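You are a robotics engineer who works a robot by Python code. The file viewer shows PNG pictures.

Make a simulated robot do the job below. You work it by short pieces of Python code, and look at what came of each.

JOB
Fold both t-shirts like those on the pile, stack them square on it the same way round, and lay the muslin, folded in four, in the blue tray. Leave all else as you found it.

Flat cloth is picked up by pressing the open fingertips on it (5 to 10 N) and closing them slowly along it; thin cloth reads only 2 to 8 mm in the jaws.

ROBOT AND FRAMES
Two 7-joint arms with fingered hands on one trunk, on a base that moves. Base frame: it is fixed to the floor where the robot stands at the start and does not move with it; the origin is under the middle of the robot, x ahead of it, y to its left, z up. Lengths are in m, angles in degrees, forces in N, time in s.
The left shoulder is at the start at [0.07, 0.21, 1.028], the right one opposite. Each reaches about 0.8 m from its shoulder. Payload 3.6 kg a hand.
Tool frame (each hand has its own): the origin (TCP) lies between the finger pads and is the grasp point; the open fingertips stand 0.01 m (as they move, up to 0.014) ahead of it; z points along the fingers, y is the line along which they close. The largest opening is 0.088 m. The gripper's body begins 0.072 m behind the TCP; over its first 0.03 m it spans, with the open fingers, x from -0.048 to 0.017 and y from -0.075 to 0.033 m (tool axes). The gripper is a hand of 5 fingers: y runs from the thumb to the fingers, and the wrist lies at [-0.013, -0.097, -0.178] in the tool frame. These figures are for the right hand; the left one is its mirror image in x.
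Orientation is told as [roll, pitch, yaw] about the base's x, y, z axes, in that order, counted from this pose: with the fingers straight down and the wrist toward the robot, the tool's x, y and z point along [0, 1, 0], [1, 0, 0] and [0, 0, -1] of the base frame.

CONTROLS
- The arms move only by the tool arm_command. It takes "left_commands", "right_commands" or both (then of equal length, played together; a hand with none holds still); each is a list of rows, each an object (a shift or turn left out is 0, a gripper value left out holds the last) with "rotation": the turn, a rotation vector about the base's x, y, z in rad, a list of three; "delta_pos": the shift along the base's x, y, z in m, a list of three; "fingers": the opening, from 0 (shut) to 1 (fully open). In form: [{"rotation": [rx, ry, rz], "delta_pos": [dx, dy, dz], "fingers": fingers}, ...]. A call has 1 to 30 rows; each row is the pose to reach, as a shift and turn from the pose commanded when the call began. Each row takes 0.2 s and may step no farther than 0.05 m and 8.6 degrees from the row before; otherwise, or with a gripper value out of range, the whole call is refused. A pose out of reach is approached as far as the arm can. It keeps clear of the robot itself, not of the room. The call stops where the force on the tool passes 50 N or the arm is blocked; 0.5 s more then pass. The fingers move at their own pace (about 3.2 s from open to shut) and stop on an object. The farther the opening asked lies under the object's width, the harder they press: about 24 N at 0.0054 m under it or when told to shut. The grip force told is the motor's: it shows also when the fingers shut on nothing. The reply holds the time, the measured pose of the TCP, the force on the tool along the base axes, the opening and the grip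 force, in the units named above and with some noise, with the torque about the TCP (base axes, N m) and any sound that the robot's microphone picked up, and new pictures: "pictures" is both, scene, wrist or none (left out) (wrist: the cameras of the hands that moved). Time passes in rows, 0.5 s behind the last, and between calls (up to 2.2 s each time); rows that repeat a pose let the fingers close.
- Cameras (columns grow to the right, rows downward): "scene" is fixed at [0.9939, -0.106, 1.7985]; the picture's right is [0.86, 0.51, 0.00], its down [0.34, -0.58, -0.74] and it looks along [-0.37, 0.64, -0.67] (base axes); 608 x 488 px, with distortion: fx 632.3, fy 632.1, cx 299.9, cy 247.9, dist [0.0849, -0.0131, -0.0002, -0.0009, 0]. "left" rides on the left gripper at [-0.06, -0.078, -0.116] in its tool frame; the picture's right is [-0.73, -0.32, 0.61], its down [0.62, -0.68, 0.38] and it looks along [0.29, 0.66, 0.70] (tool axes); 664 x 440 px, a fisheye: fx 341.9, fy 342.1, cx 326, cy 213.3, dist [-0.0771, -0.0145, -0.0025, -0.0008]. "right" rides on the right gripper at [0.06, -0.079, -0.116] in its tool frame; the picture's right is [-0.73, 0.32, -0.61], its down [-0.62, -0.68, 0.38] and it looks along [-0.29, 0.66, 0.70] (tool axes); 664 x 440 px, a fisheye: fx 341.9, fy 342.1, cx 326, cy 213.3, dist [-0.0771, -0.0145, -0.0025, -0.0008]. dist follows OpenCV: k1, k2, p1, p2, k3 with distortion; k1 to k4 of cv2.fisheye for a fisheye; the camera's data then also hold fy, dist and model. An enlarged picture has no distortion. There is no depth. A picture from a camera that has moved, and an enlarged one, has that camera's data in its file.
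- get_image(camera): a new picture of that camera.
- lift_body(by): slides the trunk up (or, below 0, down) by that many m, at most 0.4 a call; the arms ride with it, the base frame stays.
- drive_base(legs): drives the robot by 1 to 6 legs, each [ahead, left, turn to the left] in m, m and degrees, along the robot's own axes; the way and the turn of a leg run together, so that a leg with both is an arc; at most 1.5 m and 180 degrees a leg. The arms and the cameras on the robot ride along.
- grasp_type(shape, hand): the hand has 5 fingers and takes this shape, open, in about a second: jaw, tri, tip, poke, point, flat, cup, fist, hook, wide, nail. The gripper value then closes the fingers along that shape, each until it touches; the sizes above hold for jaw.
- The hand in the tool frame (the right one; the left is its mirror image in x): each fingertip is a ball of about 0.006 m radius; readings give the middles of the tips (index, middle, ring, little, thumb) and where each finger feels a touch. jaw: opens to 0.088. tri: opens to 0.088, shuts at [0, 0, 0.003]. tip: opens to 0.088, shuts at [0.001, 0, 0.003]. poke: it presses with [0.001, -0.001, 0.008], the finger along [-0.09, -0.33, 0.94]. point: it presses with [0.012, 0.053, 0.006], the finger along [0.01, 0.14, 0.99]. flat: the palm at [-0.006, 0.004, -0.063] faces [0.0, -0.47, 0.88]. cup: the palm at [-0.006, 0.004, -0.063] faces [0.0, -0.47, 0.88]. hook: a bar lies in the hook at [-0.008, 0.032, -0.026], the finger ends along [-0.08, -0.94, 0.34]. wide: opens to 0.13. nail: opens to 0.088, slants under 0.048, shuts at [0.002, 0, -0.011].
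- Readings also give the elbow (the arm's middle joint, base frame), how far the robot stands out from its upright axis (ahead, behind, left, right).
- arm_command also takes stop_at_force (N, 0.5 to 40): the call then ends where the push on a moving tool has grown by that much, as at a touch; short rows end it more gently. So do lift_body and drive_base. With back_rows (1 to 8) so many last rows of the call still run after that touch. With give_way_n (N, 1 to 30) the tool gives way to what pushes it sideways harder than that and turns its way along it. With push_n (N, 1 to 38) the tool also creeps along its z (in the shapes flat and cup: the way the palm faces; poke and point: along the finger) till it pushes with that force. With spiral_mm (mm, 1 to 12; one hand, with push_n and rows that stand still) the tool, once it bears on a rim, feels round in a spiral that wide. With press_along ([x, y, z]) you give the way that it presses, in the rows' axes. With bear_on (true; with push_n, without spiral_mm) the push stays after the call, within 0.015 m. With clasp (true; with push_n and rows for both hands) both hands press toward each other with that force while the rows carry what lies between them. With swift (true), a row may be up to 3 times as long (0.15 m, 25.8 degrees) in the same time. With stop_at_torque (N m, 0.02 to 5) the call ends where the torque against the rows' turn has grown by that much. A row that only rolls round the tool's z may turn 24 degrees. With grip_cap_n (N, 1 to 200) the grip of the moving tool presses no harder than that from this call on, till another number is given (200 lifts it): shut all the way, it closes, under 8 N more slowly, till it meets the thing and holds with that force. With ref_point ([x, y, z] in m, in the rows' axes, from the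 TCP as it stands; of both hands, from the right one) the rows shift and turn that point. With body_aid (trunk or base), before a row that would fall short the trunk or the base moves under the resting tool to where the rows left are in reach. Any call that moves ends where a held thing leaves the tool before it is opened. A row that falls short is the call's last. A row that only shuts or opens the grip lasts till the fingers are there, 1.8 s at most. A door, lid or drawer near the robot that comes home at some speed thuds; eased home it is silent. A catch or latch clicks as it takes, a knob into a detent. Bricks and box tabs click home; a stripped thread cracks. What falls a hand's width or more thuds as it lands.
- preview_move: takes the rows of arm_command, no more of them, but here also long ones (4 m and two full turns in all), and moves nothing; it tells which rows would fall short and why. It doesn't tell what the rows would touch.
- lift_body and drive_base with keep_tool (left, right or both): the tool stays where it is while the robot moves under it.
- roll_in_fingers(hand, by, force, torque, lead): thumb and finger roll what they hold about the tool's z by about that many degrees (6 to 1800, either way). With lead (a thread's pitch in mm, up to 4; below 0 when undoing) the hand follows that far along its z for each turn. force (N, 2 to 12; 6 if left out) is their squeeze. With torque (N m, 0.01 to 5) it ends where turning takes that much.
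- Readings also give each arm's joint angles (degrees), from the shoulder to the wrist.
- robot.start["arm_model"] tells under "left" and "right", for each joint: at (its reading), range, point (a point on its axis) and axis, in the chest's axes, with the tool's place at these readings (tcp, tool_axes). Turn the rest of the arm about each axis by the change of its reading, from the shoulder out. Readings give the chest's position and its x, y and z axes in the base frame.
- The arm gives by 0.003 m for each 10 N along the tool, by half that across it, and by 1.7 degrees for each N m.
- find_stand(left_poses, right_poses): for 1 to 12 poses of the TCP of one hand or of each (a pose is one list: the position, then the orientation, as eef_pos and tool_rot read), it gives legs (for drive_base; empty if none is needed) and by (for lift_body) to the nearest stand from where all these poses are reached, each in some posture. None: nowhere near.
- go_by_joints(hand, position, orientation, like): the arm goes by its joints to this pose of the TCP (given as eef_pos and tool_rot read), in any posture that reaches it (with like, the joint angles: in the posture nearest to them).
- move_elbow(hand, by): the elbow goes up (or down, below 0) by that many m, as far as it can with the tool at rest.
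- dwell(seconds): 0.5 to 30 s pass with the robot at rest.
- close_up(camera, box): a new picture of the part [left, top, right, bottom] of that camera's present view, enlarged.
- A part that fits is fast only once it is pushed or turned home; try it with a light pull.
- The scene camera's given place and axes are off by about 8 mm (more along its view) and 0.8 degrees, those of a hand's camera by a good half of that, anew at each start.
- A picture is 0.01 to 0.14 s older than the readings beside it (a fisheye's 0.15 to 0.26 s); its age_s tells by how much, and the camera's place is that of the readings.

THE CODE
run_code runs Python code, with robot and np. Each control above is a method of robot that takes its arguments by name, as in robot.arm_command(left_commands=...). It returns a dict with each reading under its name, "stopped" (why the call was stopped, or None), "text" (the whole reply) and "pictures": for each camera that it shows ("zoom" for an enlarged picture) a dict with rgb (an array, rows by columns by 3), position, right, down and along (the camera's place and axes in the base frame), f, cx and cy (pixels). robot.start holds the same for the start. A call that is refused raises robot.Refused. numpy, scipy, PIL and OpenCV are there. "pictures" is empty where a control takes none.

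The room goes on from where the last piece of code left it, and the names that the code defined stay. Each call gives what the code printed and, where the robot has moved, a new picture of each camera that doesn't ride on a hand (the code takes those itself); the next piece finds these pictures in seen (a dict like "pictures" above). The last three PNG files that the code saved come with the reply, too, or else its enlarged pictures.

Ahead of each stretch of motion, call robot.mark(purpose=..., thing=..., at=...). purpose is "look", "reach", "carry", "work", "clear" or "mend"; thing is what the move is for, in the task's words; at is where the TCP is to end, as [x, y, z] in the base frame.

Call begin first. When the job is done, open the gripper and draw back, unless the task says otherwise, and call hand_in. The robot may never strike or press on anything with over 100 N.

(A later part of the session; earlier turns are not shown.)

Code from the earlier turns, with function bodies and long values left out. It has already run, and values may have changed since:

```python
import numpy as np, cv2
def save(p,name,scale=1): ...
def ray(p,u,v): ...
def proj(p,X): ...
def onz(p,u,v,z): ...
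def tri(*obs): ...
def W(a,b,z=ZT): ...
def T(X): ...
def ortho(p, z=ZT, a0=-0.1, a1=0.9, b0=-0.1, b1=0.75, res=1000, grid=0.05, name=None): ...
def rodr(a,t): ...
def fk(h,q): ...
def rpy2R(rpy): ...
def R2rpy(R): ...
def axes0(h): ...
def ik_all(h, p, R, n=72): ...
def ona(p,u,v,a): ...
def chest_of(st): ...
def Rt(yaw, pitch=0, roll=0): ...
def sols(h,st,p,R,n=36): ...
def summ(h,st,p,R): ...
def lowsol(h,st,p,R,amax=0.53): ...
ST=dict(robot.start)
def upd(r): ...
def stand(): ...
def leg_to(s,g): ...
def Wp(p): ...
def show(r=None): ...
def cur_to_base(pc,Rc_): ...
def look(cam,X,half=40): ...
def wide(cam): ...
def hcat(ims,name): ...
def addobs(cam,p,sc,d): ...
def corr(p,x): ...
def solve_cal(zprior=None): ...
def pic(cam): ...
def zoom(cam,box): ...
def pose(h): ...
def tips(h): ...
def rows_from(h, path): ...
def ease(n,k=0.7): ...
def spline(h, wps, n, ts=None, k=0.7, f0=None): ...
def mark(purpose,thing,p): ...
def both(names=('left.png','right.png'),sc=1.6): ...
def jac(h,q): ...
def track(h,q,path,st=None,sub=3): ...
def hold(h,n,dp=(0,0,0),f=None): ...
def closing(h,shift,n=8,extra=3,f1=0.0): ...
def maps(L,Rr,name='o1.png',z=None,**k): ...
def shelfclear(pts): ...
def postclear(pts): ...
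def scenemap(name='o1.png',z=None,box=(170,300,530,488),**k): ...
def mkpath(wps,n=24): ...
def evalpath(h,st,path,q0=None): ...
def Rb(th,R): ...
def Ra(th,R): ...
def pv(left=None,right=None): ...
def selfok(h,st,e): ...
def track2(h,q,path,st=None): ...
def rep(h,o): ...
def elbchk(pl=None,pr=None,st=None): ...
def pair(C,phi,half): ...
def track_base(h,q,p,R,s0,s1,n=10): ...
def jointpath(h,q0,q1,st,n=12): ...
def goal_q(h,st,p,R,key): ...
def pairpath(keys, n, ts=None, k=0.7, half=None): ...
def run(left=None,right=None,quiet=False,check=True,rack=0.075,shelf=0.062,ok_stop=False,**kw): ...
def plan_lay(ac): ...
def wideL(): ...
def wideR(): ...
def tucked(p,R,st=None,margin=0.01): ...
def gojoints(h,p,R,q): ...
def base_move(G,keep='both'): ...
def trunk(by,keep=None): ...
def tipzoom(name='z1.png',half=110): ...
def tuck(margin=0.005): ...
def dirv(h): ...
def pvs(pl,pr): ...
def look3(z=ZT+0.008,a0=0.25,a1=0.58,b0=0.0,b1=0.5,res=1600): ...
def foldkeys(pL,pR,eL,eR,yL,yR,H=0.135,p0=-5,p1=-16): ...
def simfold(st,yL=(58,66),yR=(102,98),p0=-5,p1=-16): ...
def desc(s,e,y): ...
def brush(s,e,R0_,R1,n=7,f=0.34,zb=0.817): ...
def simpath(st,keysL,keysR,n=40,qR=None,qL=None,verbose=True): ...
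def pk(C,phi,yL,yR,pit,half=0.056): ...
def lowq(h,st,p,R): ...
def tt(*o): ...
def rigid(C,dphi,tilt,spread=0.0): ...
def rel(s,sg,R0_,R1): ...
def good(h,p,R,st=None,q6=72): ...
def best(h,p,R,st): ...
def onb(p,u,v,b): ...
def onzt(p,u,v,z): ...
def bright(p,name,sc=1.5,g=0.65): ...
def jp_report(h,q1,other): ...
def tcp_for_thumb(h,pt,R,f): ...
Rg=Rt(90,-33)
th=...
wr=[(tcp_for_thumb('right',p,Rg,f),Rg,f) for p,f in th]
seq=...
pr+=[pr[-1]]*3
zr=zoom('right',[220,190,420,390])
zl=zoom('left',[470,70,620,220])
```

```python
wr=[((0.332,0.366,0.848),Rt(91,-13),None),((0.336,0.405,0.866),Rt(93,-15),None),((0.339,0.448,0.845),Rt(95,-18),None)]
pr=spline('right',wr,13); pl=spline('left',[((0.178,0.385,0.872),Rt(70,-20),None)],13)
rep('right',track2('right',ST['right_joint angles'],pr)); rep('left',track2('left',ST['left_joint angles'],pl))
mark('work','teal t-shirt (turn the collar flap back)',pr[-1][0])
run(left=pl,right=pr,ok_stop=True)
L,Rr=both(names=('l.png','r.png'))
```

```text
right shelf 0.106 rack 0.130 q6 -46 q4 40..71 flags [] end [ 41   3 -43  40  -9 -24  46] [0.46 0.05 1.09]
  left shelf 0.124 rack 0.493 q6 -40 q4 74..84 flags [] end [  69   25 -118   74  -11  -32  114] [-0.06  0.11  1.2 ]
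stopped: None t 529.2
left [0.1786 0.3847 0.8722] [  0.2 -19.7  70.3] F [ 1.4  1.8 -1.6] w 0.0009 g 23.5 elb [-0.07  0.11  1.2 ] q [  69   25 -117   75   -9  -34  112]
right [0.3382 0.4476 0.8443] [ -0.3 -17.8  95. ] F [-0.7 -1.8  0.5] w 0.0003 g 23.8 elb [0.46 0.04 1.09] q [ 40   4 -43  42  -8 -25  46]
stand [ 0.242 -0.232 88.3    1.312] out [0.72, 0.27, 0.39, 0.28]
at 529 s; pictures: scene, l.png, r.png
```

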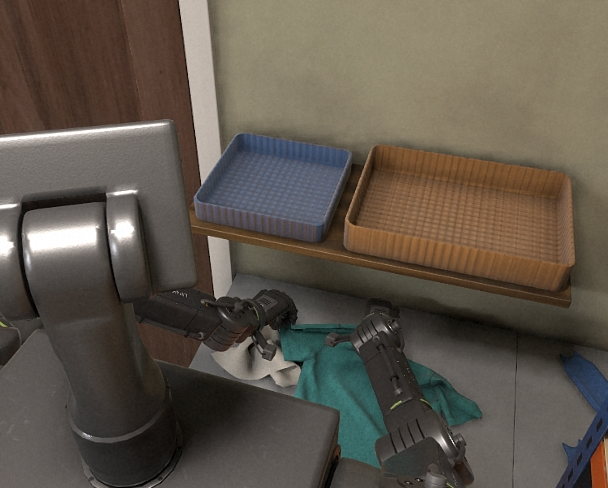

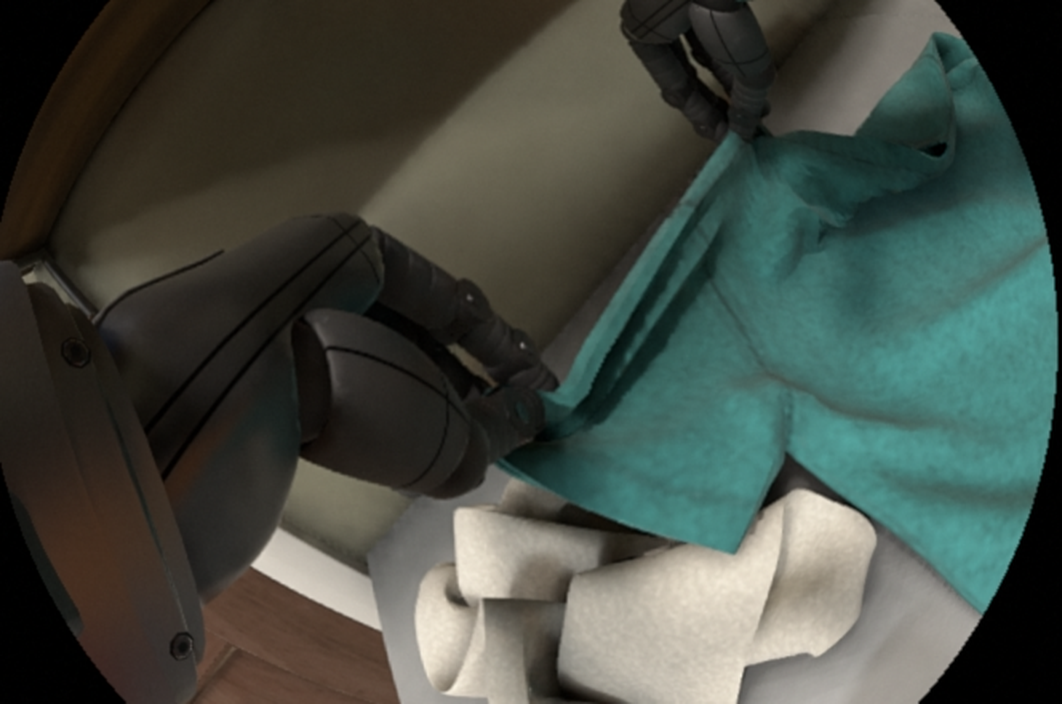

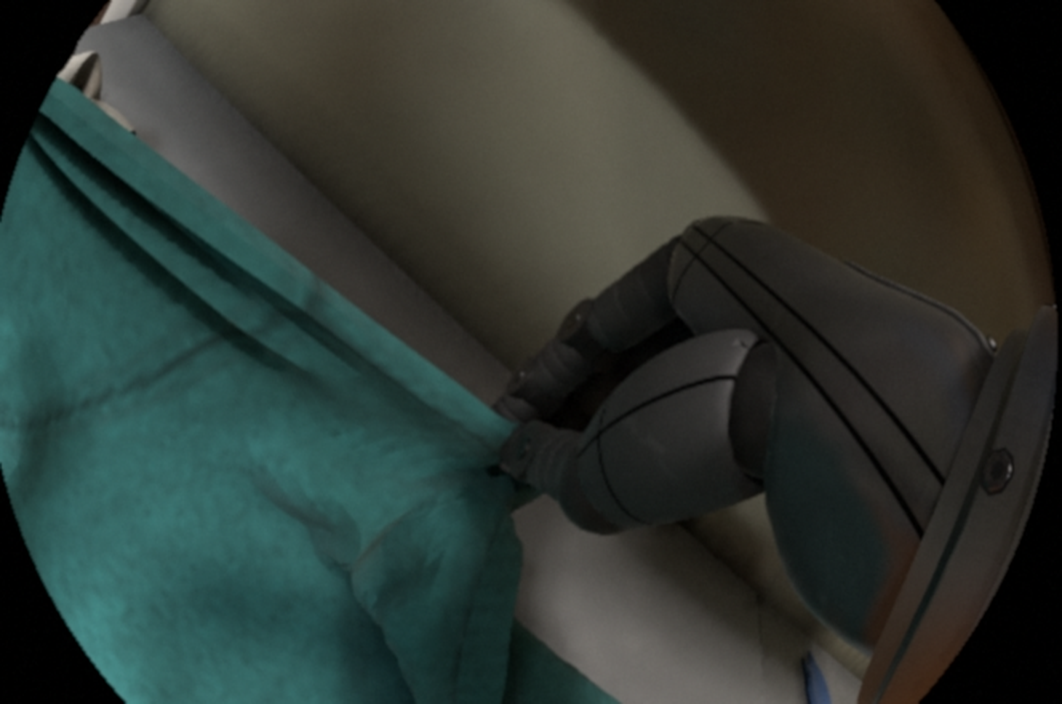

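```python
zr=zoom('right',[140,230,400,440]); zl=zoom('left',[430,20,620,210]); bright(zr,'r.png',1.5); bright(zl,'l.png',1.5)
zs=scenemap('o1.png',z=0.80,box=(260,290,500,488),a0=0.12,a1=0.66,b0=0.15,b1=0.56,res=2000)
```

```text
at 529 s; pictures: r.png, l.png, o1.png
```

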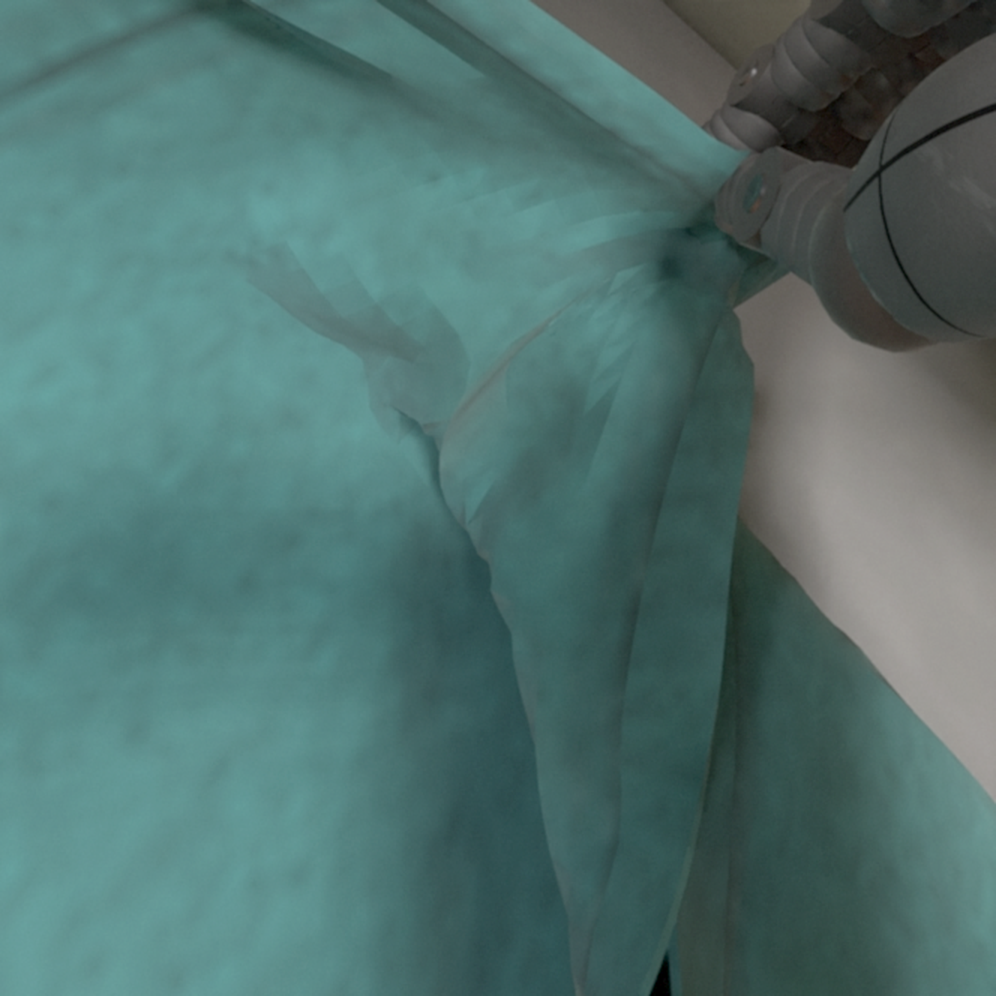

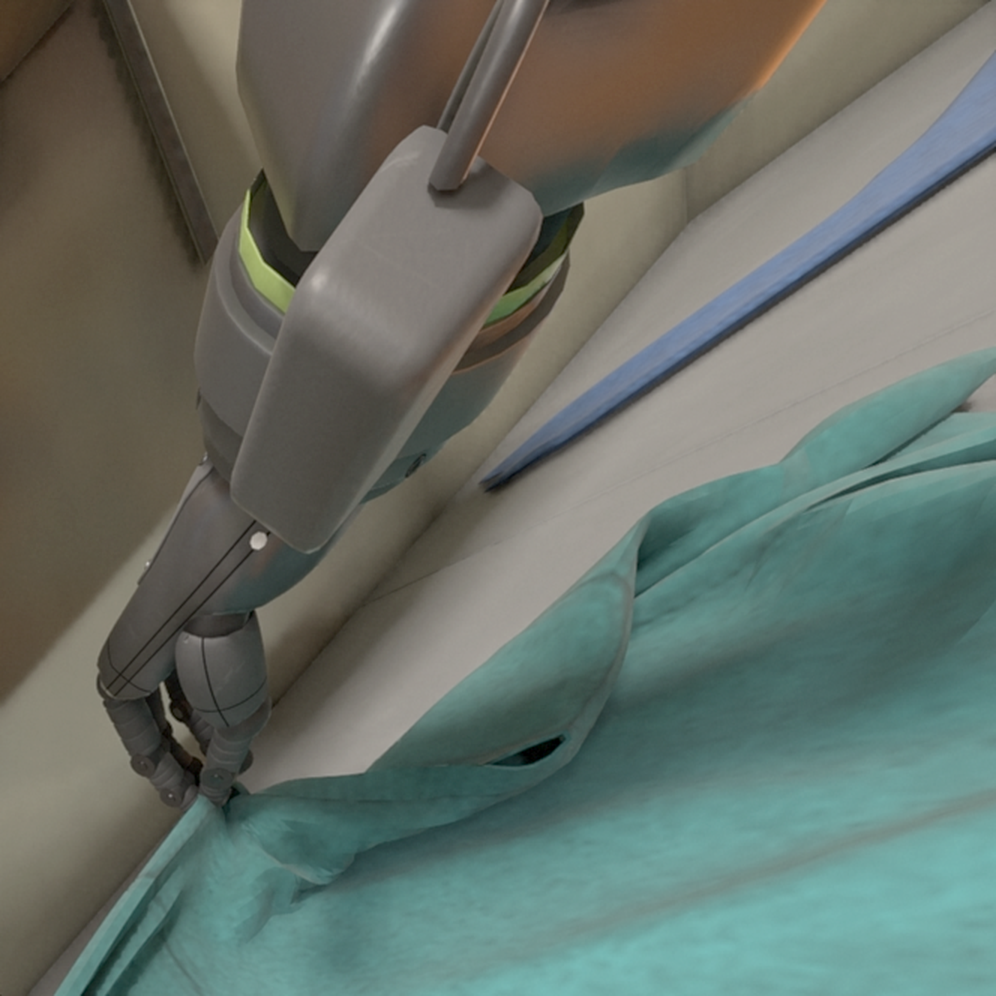

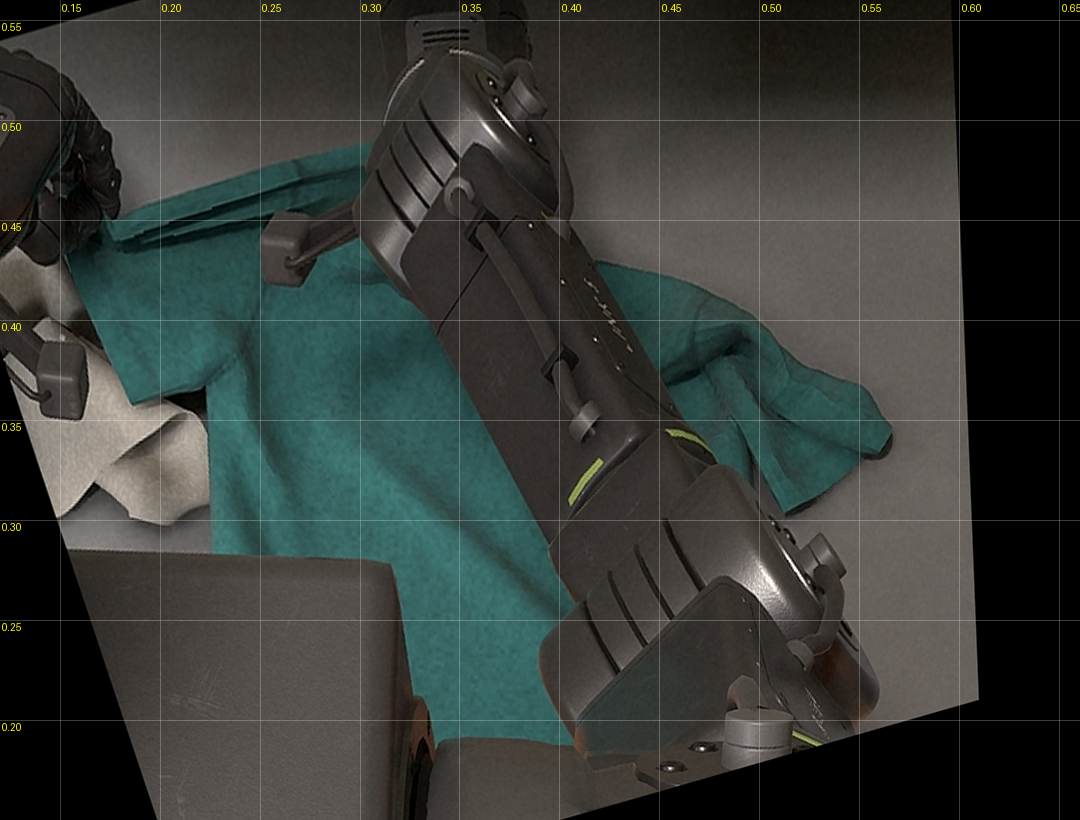

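```python
p0,R0_=pose('right')
wr=[((0.344,0.453,0.822),Rt(95,-22),0.0),((0.345,0.455,0.819),Rt(95,-23),0.14),((0.345,0.455,0.824),Rt(95,-23),0.3),((0.348,0.44,0.865),Rt(94,-21),0.34),((0.385,0.34,0.885),Rt(88,-20),0.3),((0.405,0.30,0.87),Rt(84,-20),0.25)]
pr=spline('right',wr,22,ts=[0.16,0.28,0.42,0.58,0.84,1.0],k=0.3)
pl=spline('left',[((0.188,0.39,0.862),Rt(70,-20),None)],5); pl+=[pl[-1]]*(len(pr)-len(pl))
rep('right',track2('right',ST['right_joint angles'],pr))
mark('reach','teal t-shirt (right collar tip)',pr[-1][0])
run(left=pl,right=pr,ok_stop=True)
L,Rr=both(names=('l.png','r.png')); zs=scenemap('o1.png',z=0.80,box=(260,290,500,488),a0=0.12,a1=0.66,b0=0.15,b1=0.56,res=2000)
```

```text
right shelf 0.112 rack 0.072 q6 -52 q4 14..95 flags [(9, 'J40')] end [ 13  25 -42  95 -21 -52  62] [ 0.57 -0.09  1.04]
  right shelf 0.112 rack 0.072 q6 -52 q4 14..95 flags [(9, 'J40')] end [ 13  25 -42  95 -21 -52  62] [ 0.57 -0.09  1.04]
Traceback (most recent call last):
  File "code227", line 7, in <module>
    run(left=pl,right=pr,ok_stop=True)
    ~~~^^^^^^^^^^^^^^^^^^^^^^^^^^^^^^^
  File "code62", line 13, in run
    rep(h,o); raise RuntimeError('clearance gate: '+h)
              ^^^^^^^^^^^^^^^^^^^^^^^^^^^^^^^^^^^^^^^^
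RuntimeError: clearance gate: right
at 529 s; pictures: none, as the robot has not moved
```

```python
wr=[((0.343,0.444,0.826),Rt(95,-20),0.0),((0.344,0.444,0.824),Rt(95,-20),0.14),((0.344,0.444,0.829),Rt(95,-20),0.3),((0.348,0.432,0.868),Rt(94,-20),0.34),((0.385,0.34,0.885),Rt(88,-20),0.3),((0.405,0.30,0.87),Rt(84,-20),0.25)]
pr=spline('right',wr,22,ts=[0.16,0.28,0.42,0.58,0.84,1.0],k=0.3)
rep('right',track2('right',ST['right_joint angles'],pr))
run(left=pl,right=pr,ok_stop=True)
L,Rr=both(names=('l.png','r.png')); zs=scenemap('o1.png',z=0.80,box=(260,290,500,488),a0=0.12,a1=0.66,b0=0.15,b1=0.56,res=2000)
```

```text
right shelf 0.110 rack 0.088 q6 -50 q4 33..95 flags [] end [  9  22 -36  95 -21 -50  56] [ 0.55 -0.1   1.03]
stopped: None t 534.5
left [0.188  0.3898 0.8619] [ -0.1 -20.2  70. ] F [-0.9  1.1 -1.1] w 0.0009 g 24.3 elb [-0.05  0.11  1.19] q [  68   22 -118   70  -11  -32  114]
right [0.4055 0.2999 0.8711] [  0.3 -20.2  83.7] F [ 0.7 -1.   0.5] w 0.0231 g 0.0 elb [ 0.56 -0.1   1.03] q [ 10  22 -36  96 -21 -50  57]
stand [ 0.242 -0.232 88.3    1.312] out [0.66, 0.27, 0.38, 0.39]
at 535 s; pictures: scene, l.png, r.png, o1.png
```

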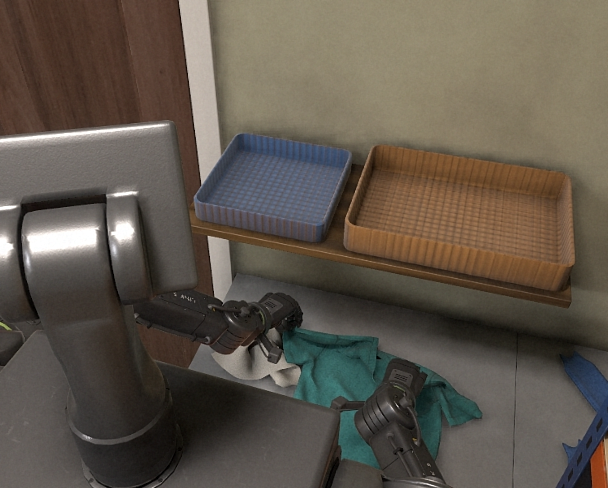

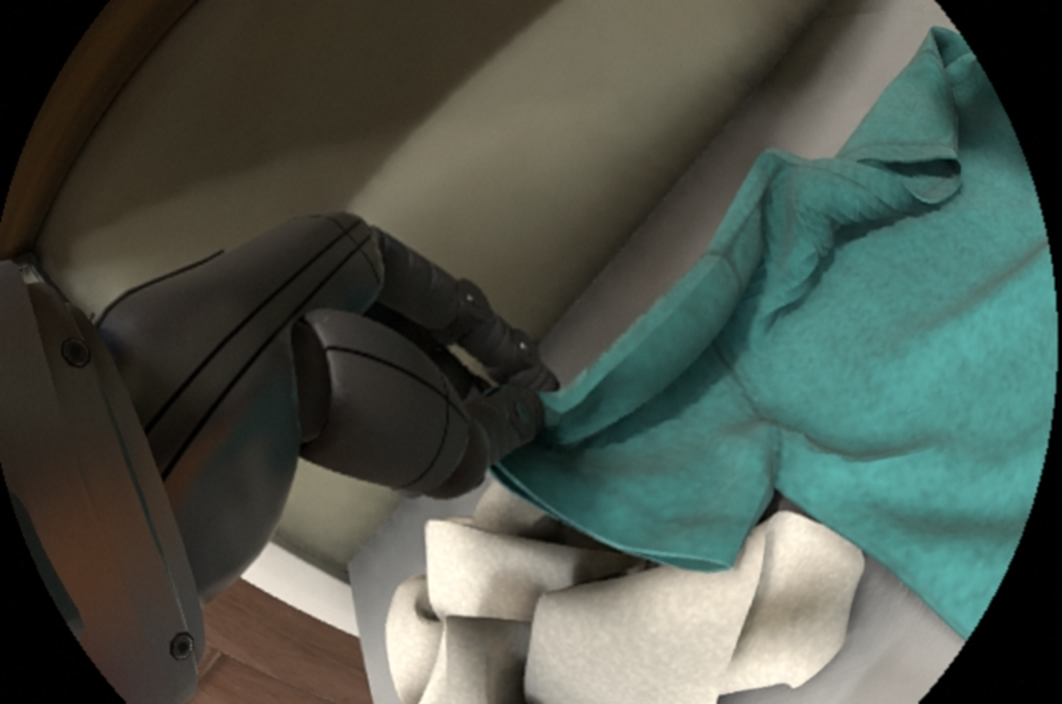

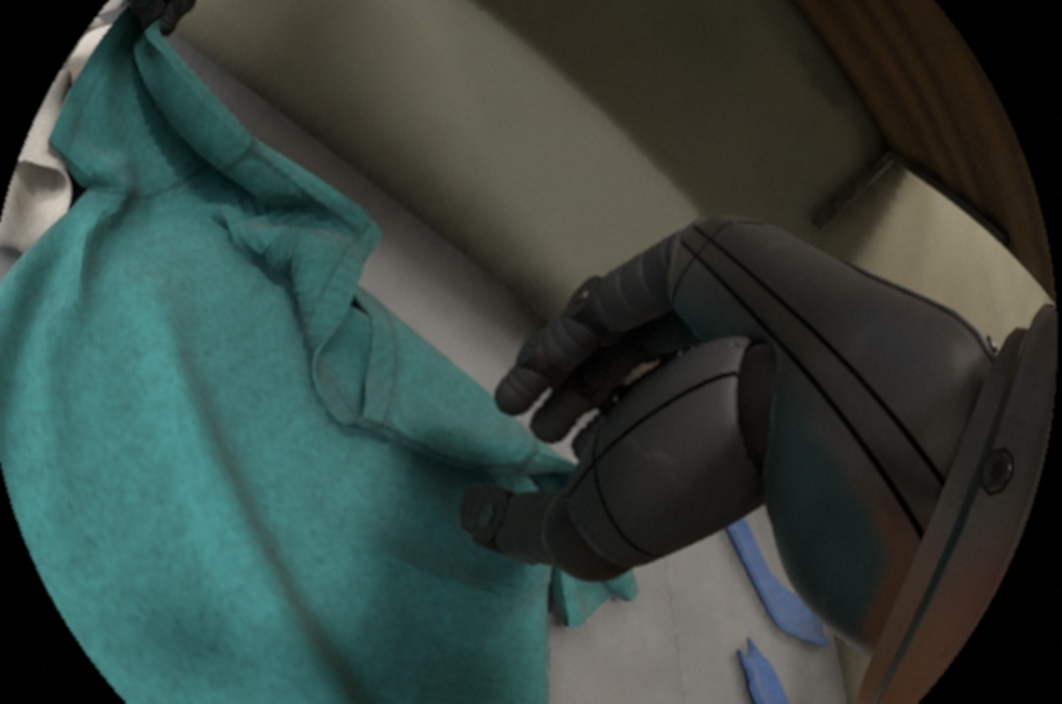

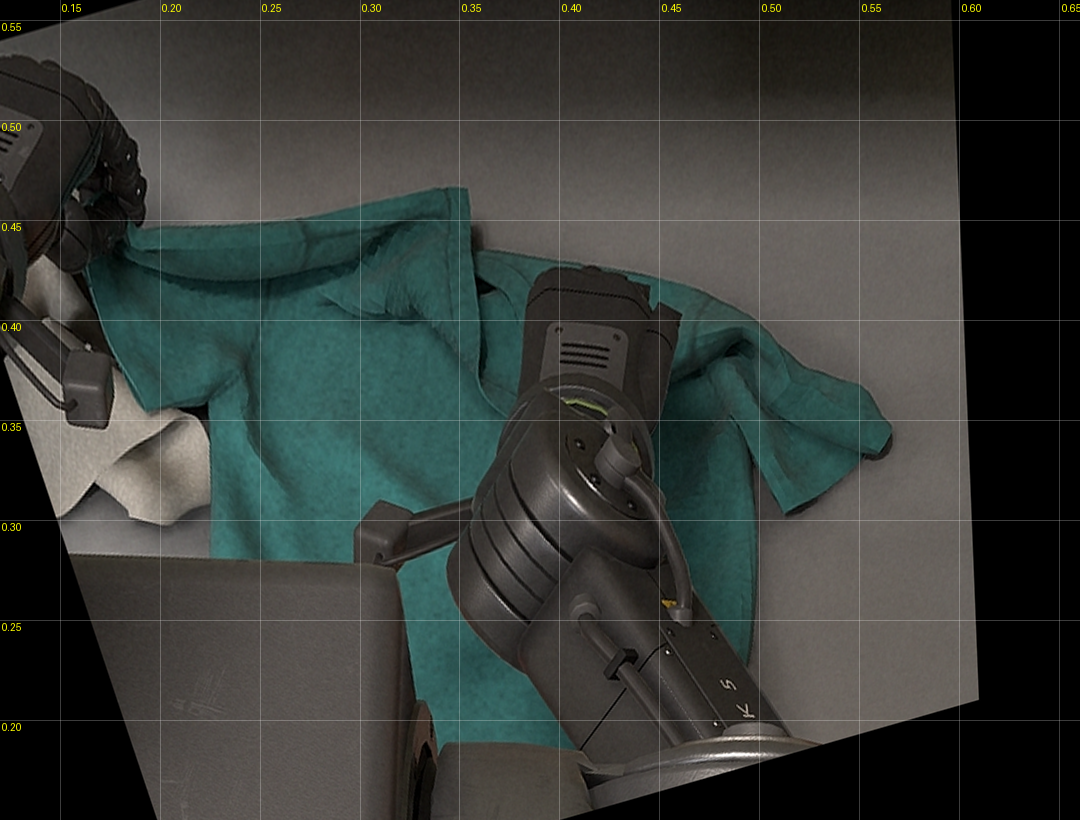

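```python
tuck()
pr=spline('right',[((0.385,0.16,0.865),Rt(78,-6),0.6)],11)
rep('right',track2('right',ST['right_joint angles'],pr))
mark('reach','teal t-shirt (hem, to draw it nearer)',pr[-1][0])
run(right=pr)
L,Rr=both(names=(None,'r.png')); zs=scenemap('o1.png',z=0.80,box=(260,290,500,488),a0=0.12,a1=0.66,b0=0.15,b1=0.56,res=2000)
ortho(Rr,z=0.788,a0=0.15,a1=0.62,b0=0.0,b1=0.55,res=1600,name='z.png')
```

```text
tuck: now [ 0.559 -0.102  1.03 ] lowest [ 0.479 -0.135  1.007] innermost [ 0.479 -0.135  1.007]
stopped: None t 535.4
left [0.1873 0.3898 0.862 ] [ -0.1 -20.2  70. ] F [-1.   1.4 -1.3] w 0.0009 g 24.1 elb [-0.05  0.11  1.19] q [  68   22 -118   70  -11  -32  114]
right [0.4052 0.2994 0.8708] [  0.3 -20.1  83.7] F [ 0.6 -0.9  0.6] w 0.0231 g 0.0 elb [ 0.51 -0.13  1.01] q [  3  12 -23  96 -21 -46  41]
stand [ 0.242 -0.232 88.3    1.312] out [0.66, 0.27, 0.38, 0.33]
  right shelf 0.191 rack 0.127 q6 -66 q4 97..117 flags [] end [-14  10 -25 117 -24 -66  41] [ 0.5  -0.22  1.01]
stopped: None t 538.1
left [0.1877 0.3898 0.8619] [ -0.1 -20.2  70. ] F [-1.   1.1 -1.4] w 0.0009 g 24.7 elb [-0.05  0.11  1.19] q [  68   22 -118   70  -11  -32  114]
right [0.3854 0.1603 0.8652] [ 0.  -6.1 78.1] F [ 0.4 -0.  -0.4] w 0.0513 g 0.1 elb [ 0.5  -0.22  1.01] q [-14  12 -25 117 -23 -66  42]
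stand [ 0.242 -0.232 88.3    1.312] out [0.66, 0.27, 0.38, 0.33]
at 538 s; pictures: scene, r.png, o1.png, z.png
```

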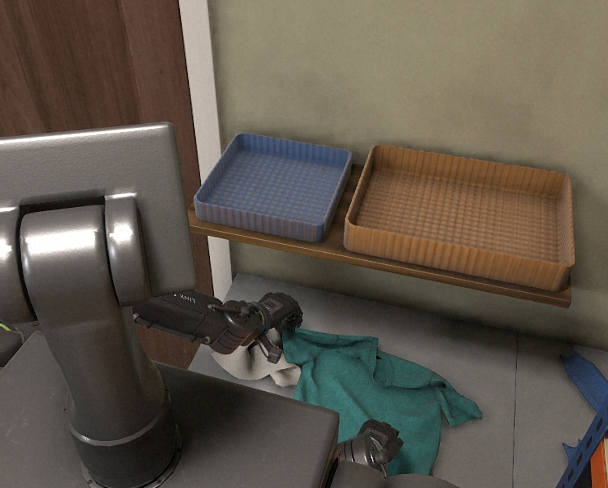

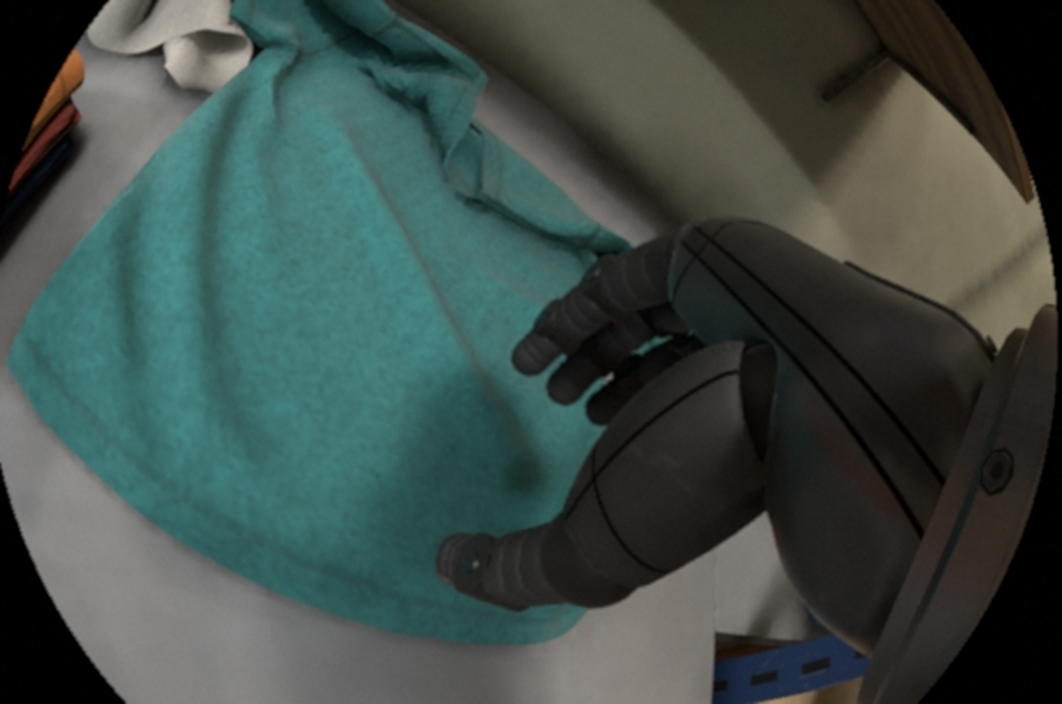

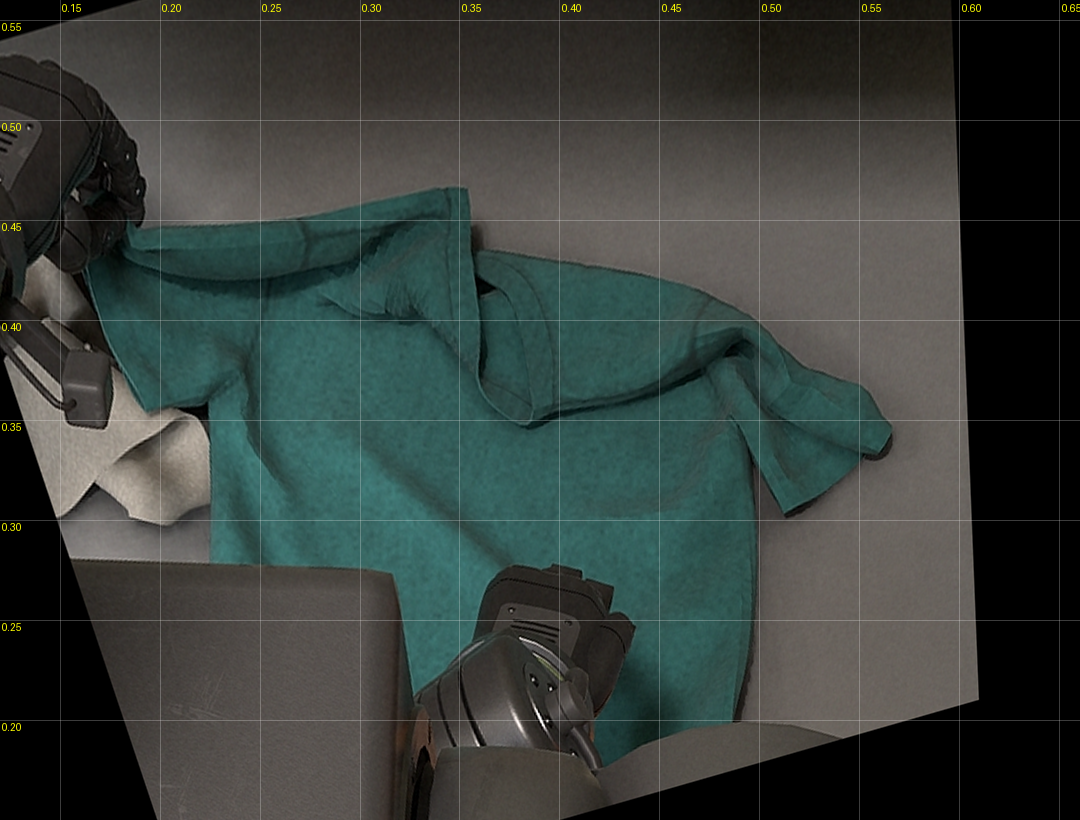

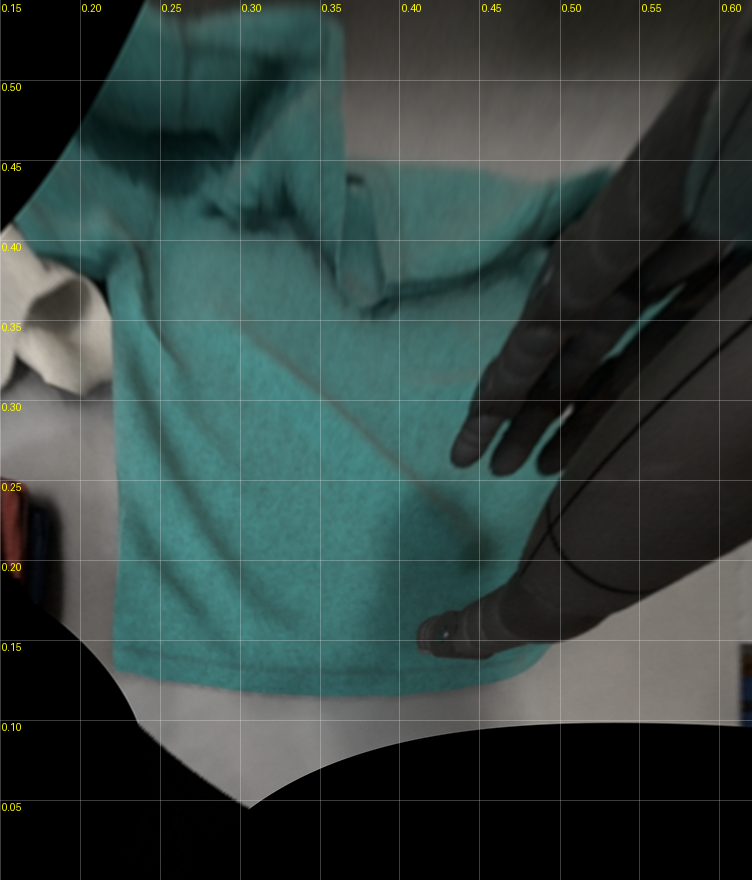

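```python
Rg=Rt(80,-2)
pr=spline('right',[((0.362,0.163,0.825),Rg,0.5),((0.36,0.163,0.805),Rg,0.5)],7)
run(right=pr,quiet=True)
run(right=hold('right',4,(0,0,-0.005)),push_n=4)
d=np.array([0.012,-0.085,0])
pr=spline('right',[(pose('right')[0]+d,None,None)],13); pl=spline('left',[(pose('left')[0]+d+[0,0,-0.008],None,None)],13)
rep('right',track2('right',ST['right_joint angles'],pr))
mark('work','teal t-shirt (draw it nearer)',pr[-1][0])
run(left=pl,right=pr)
L,Rr=both(names=('l.png','r.png')); zs=scenemap('o1.png',z=0.80,box=(260,290,500,488),a0=0.12,a1=0.66,b0=0.1,b1=0.52,res=2000)
```

```text
stopped: None t 541.2
left [0.188  0.3901 0.862 ] [ -0.1 -20.2  70. ] F [-1.   0.9 -1.6] w 0.0009 g 24.0 elb [-0.05  0.11  1.19] q [  68   22 -118   70  -11  -32  114]
right [0.3596 0.1632 0.8006] [-0.1 -2.3 80. ] F [ 0.8 -1.2  0.7] w 0.044 g 0.1 elb [ 0.5  -0.2   1.01] q [ -9  11 -30 103 -23 -60  48]
stand [ 0.242 -0.232 88.3    1.312] out [0.66, 0.27, 0.38, 0.32]
  right shelf 0.295 rack 0.114 q6 -60 q4 103..113 flags [] end [-24  16 -31 113 -30 -58  53] [ 0.52 -0.27  1.03]
stopped: None t 544.2
left [0.1997 0.3056 0.8543] [ -0.1 -20.2  70. ] F [-0.5  1.9 -1.4] w 0.0009 g 24.2 elb [-0.08  0.1   1.18] q [  64   27 -118   88  -15  -47  113]
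right [0.3717 0.078  0.8002] [-0.3 -1.9 80.1] F [ 0.5 -0.4  0.2] w 0.044 g 0.0 elb [ 0.52 -0.27  1.03] q [-23  17 -32 113 -29 -59  53]
stand [ 0.242 -0.232 88.3    1.313] out [0.57, 0.27, 0.4, 0.35]
at 544 s; pictures: scene, l.png, r.png, o1.png
```

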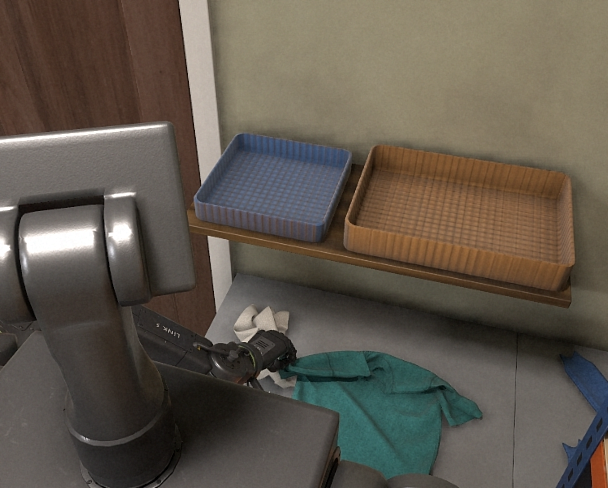

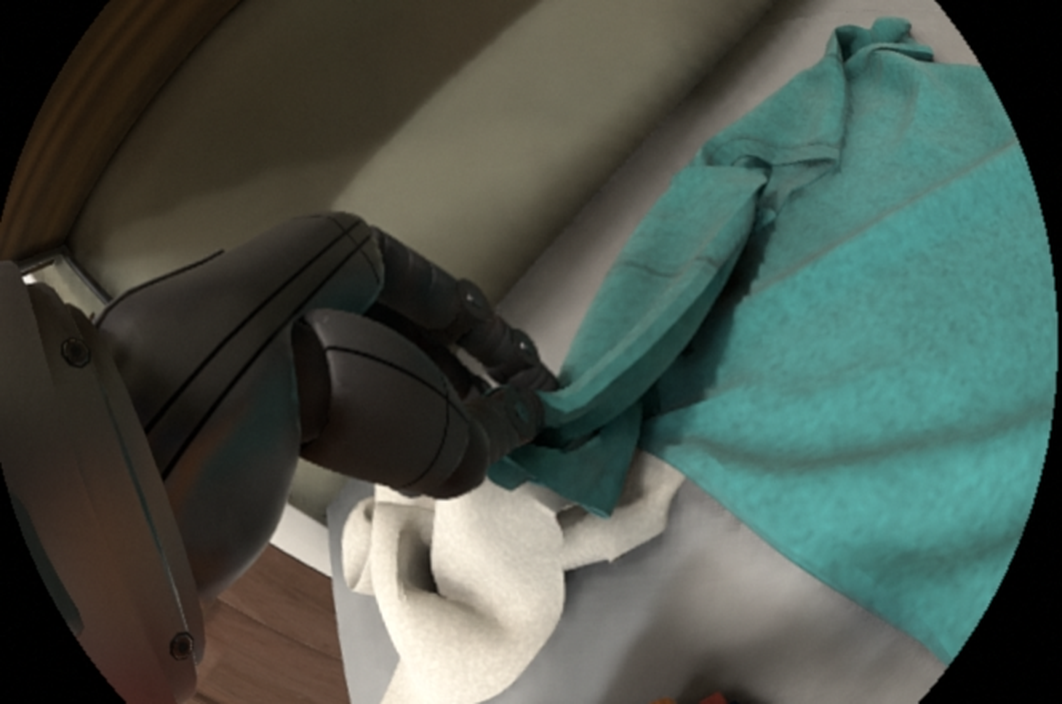

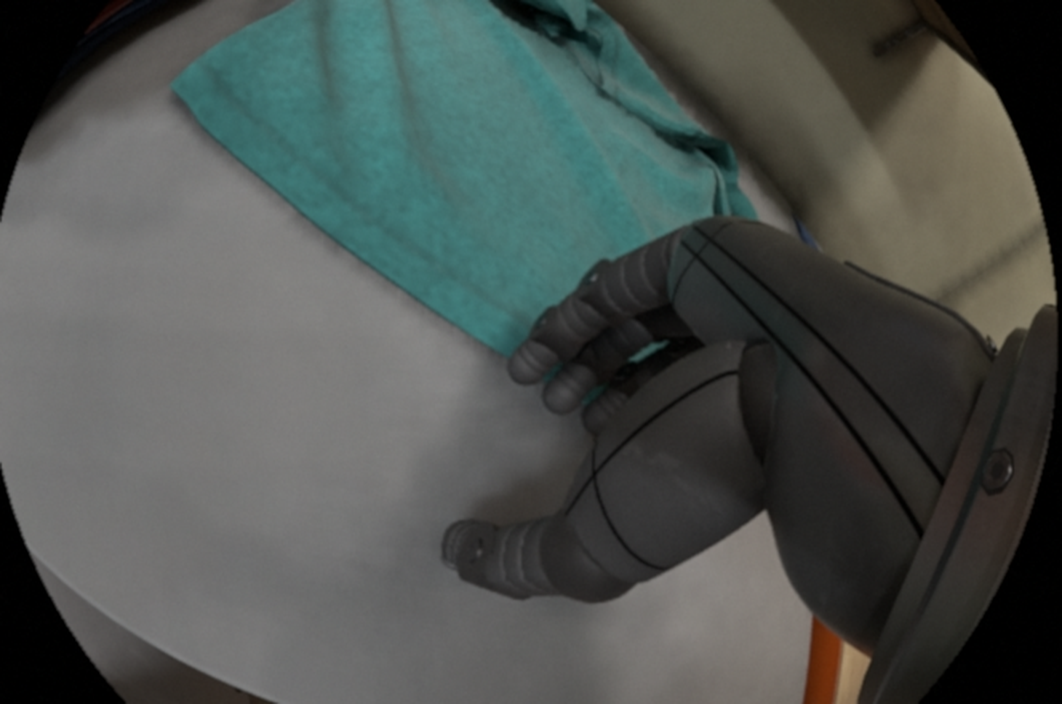

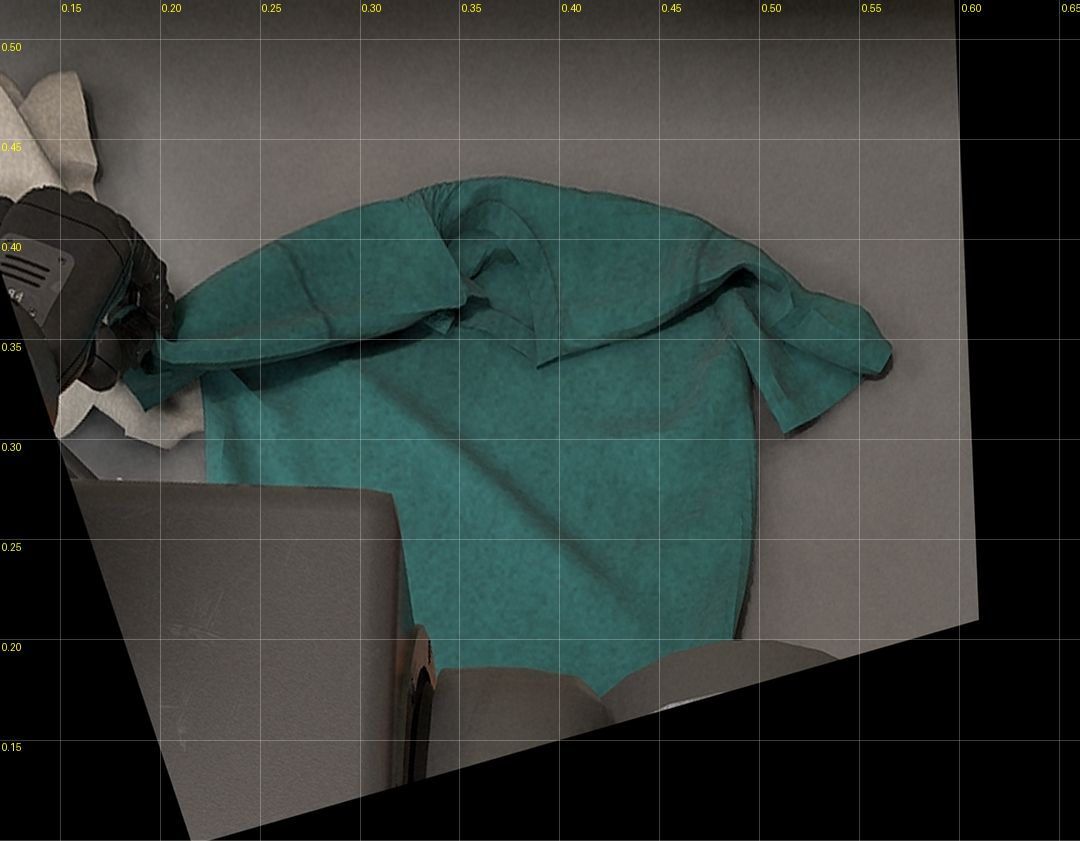

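```python
Rg=Rt(80,-2)
pr=spline('right',[((0.369,0.10,0.818),Rg,None),((0.362,0.15,0.818),Rg,None),((0.36,0.163,0.800),Rg,None)],8)
mark('mend','teal t-shirt (draw it nearer)',(0.372,0.078,0.795))
run(right=pr,quiet=True)
run(right=hold('right',7,(0,0,-0.004)),push_n=4,press_along=[0,0,-1])
print(ST['right_mean force'], np.round(tips('right'),3))
```

```text
stopped: None t 548.0
left [0.1997 0.3055 0.8541] [ -0.1 -20.2  70. ] F [-0.3  1.8 -1.2] w 0.0009 g 24.1 elb [-0.08  0.1   1.18] q [  64   27 -118   88  -15  -47  113]
right [0.3606 0.163  0.7919] [ 0.3 -1.9 80. ] F [ 0.4 -0.7  4.9] w 0.0442 g 0.0 elb [ 0.5  -0.19  1.01] q [ -9  12 -31 101 -22 -59  49]
stand [ 0.242 -0.232 88.3    1.313] out [0.57, 0.27, 0.4, 0.33]
[0.43, -0.3, 2.27] [[0.36  0.192 0.79 ]
 [0.375 0.189 0.79 ]
 [0.388 0.187 0.793]
 [0.401 0.186 0.803]
 [0.356 0.135 0.789]]
at 548 s; pictures: scene
```

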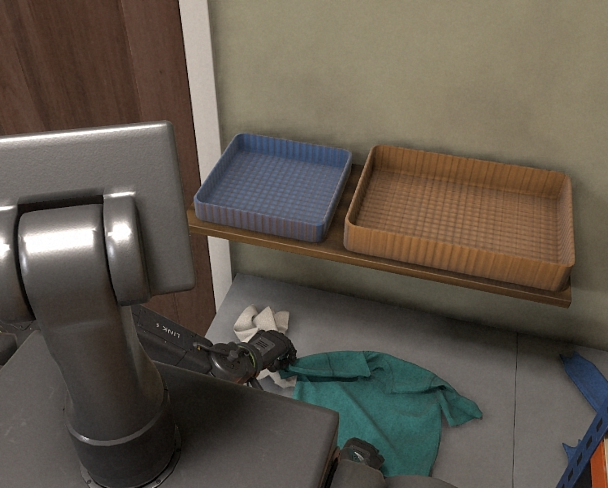

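```python
d=np.array([0.012,-0.088,0])
pr=spline('right',[(pose('right')[0]+d,None,None)],13)
run(right=pr,push_n=4,press_along=[0,0,-1])
L,Rr=both(names=('l.png','r.png')); zs=scenemap('o1.png',z=0.80,box=(260,290,500,488),a0=0.12,a1=0.66,b0=0.1,b1=0.52,res=2000)
```

```text
stopped: None t 551.2
left [0.2    0.3047 0.8543] [ -0.1 -20.2  70. ] F [-0.5  1.8 -1.5] w 0.0009 g 24.4 elb [-0.08  0.1   1.18] q [  64   27 -118   88  -15  -47  113]
right [0.3719 0.0747 0.7919] [ 0.3 -1.9 80. ] F [-0.4  1.1  4.8] w 0.0442 g 0.1 elb [ 0.52 -0.27  1.03] q [-24  16 -30 112 -30 -56  53]
stand [ 0.242 -0.232 88.3    1.313] out [0.57, 0.27, 0.4, 0.35]
at 551 s; pictures: scene, l.png, r.png, o1.png
```

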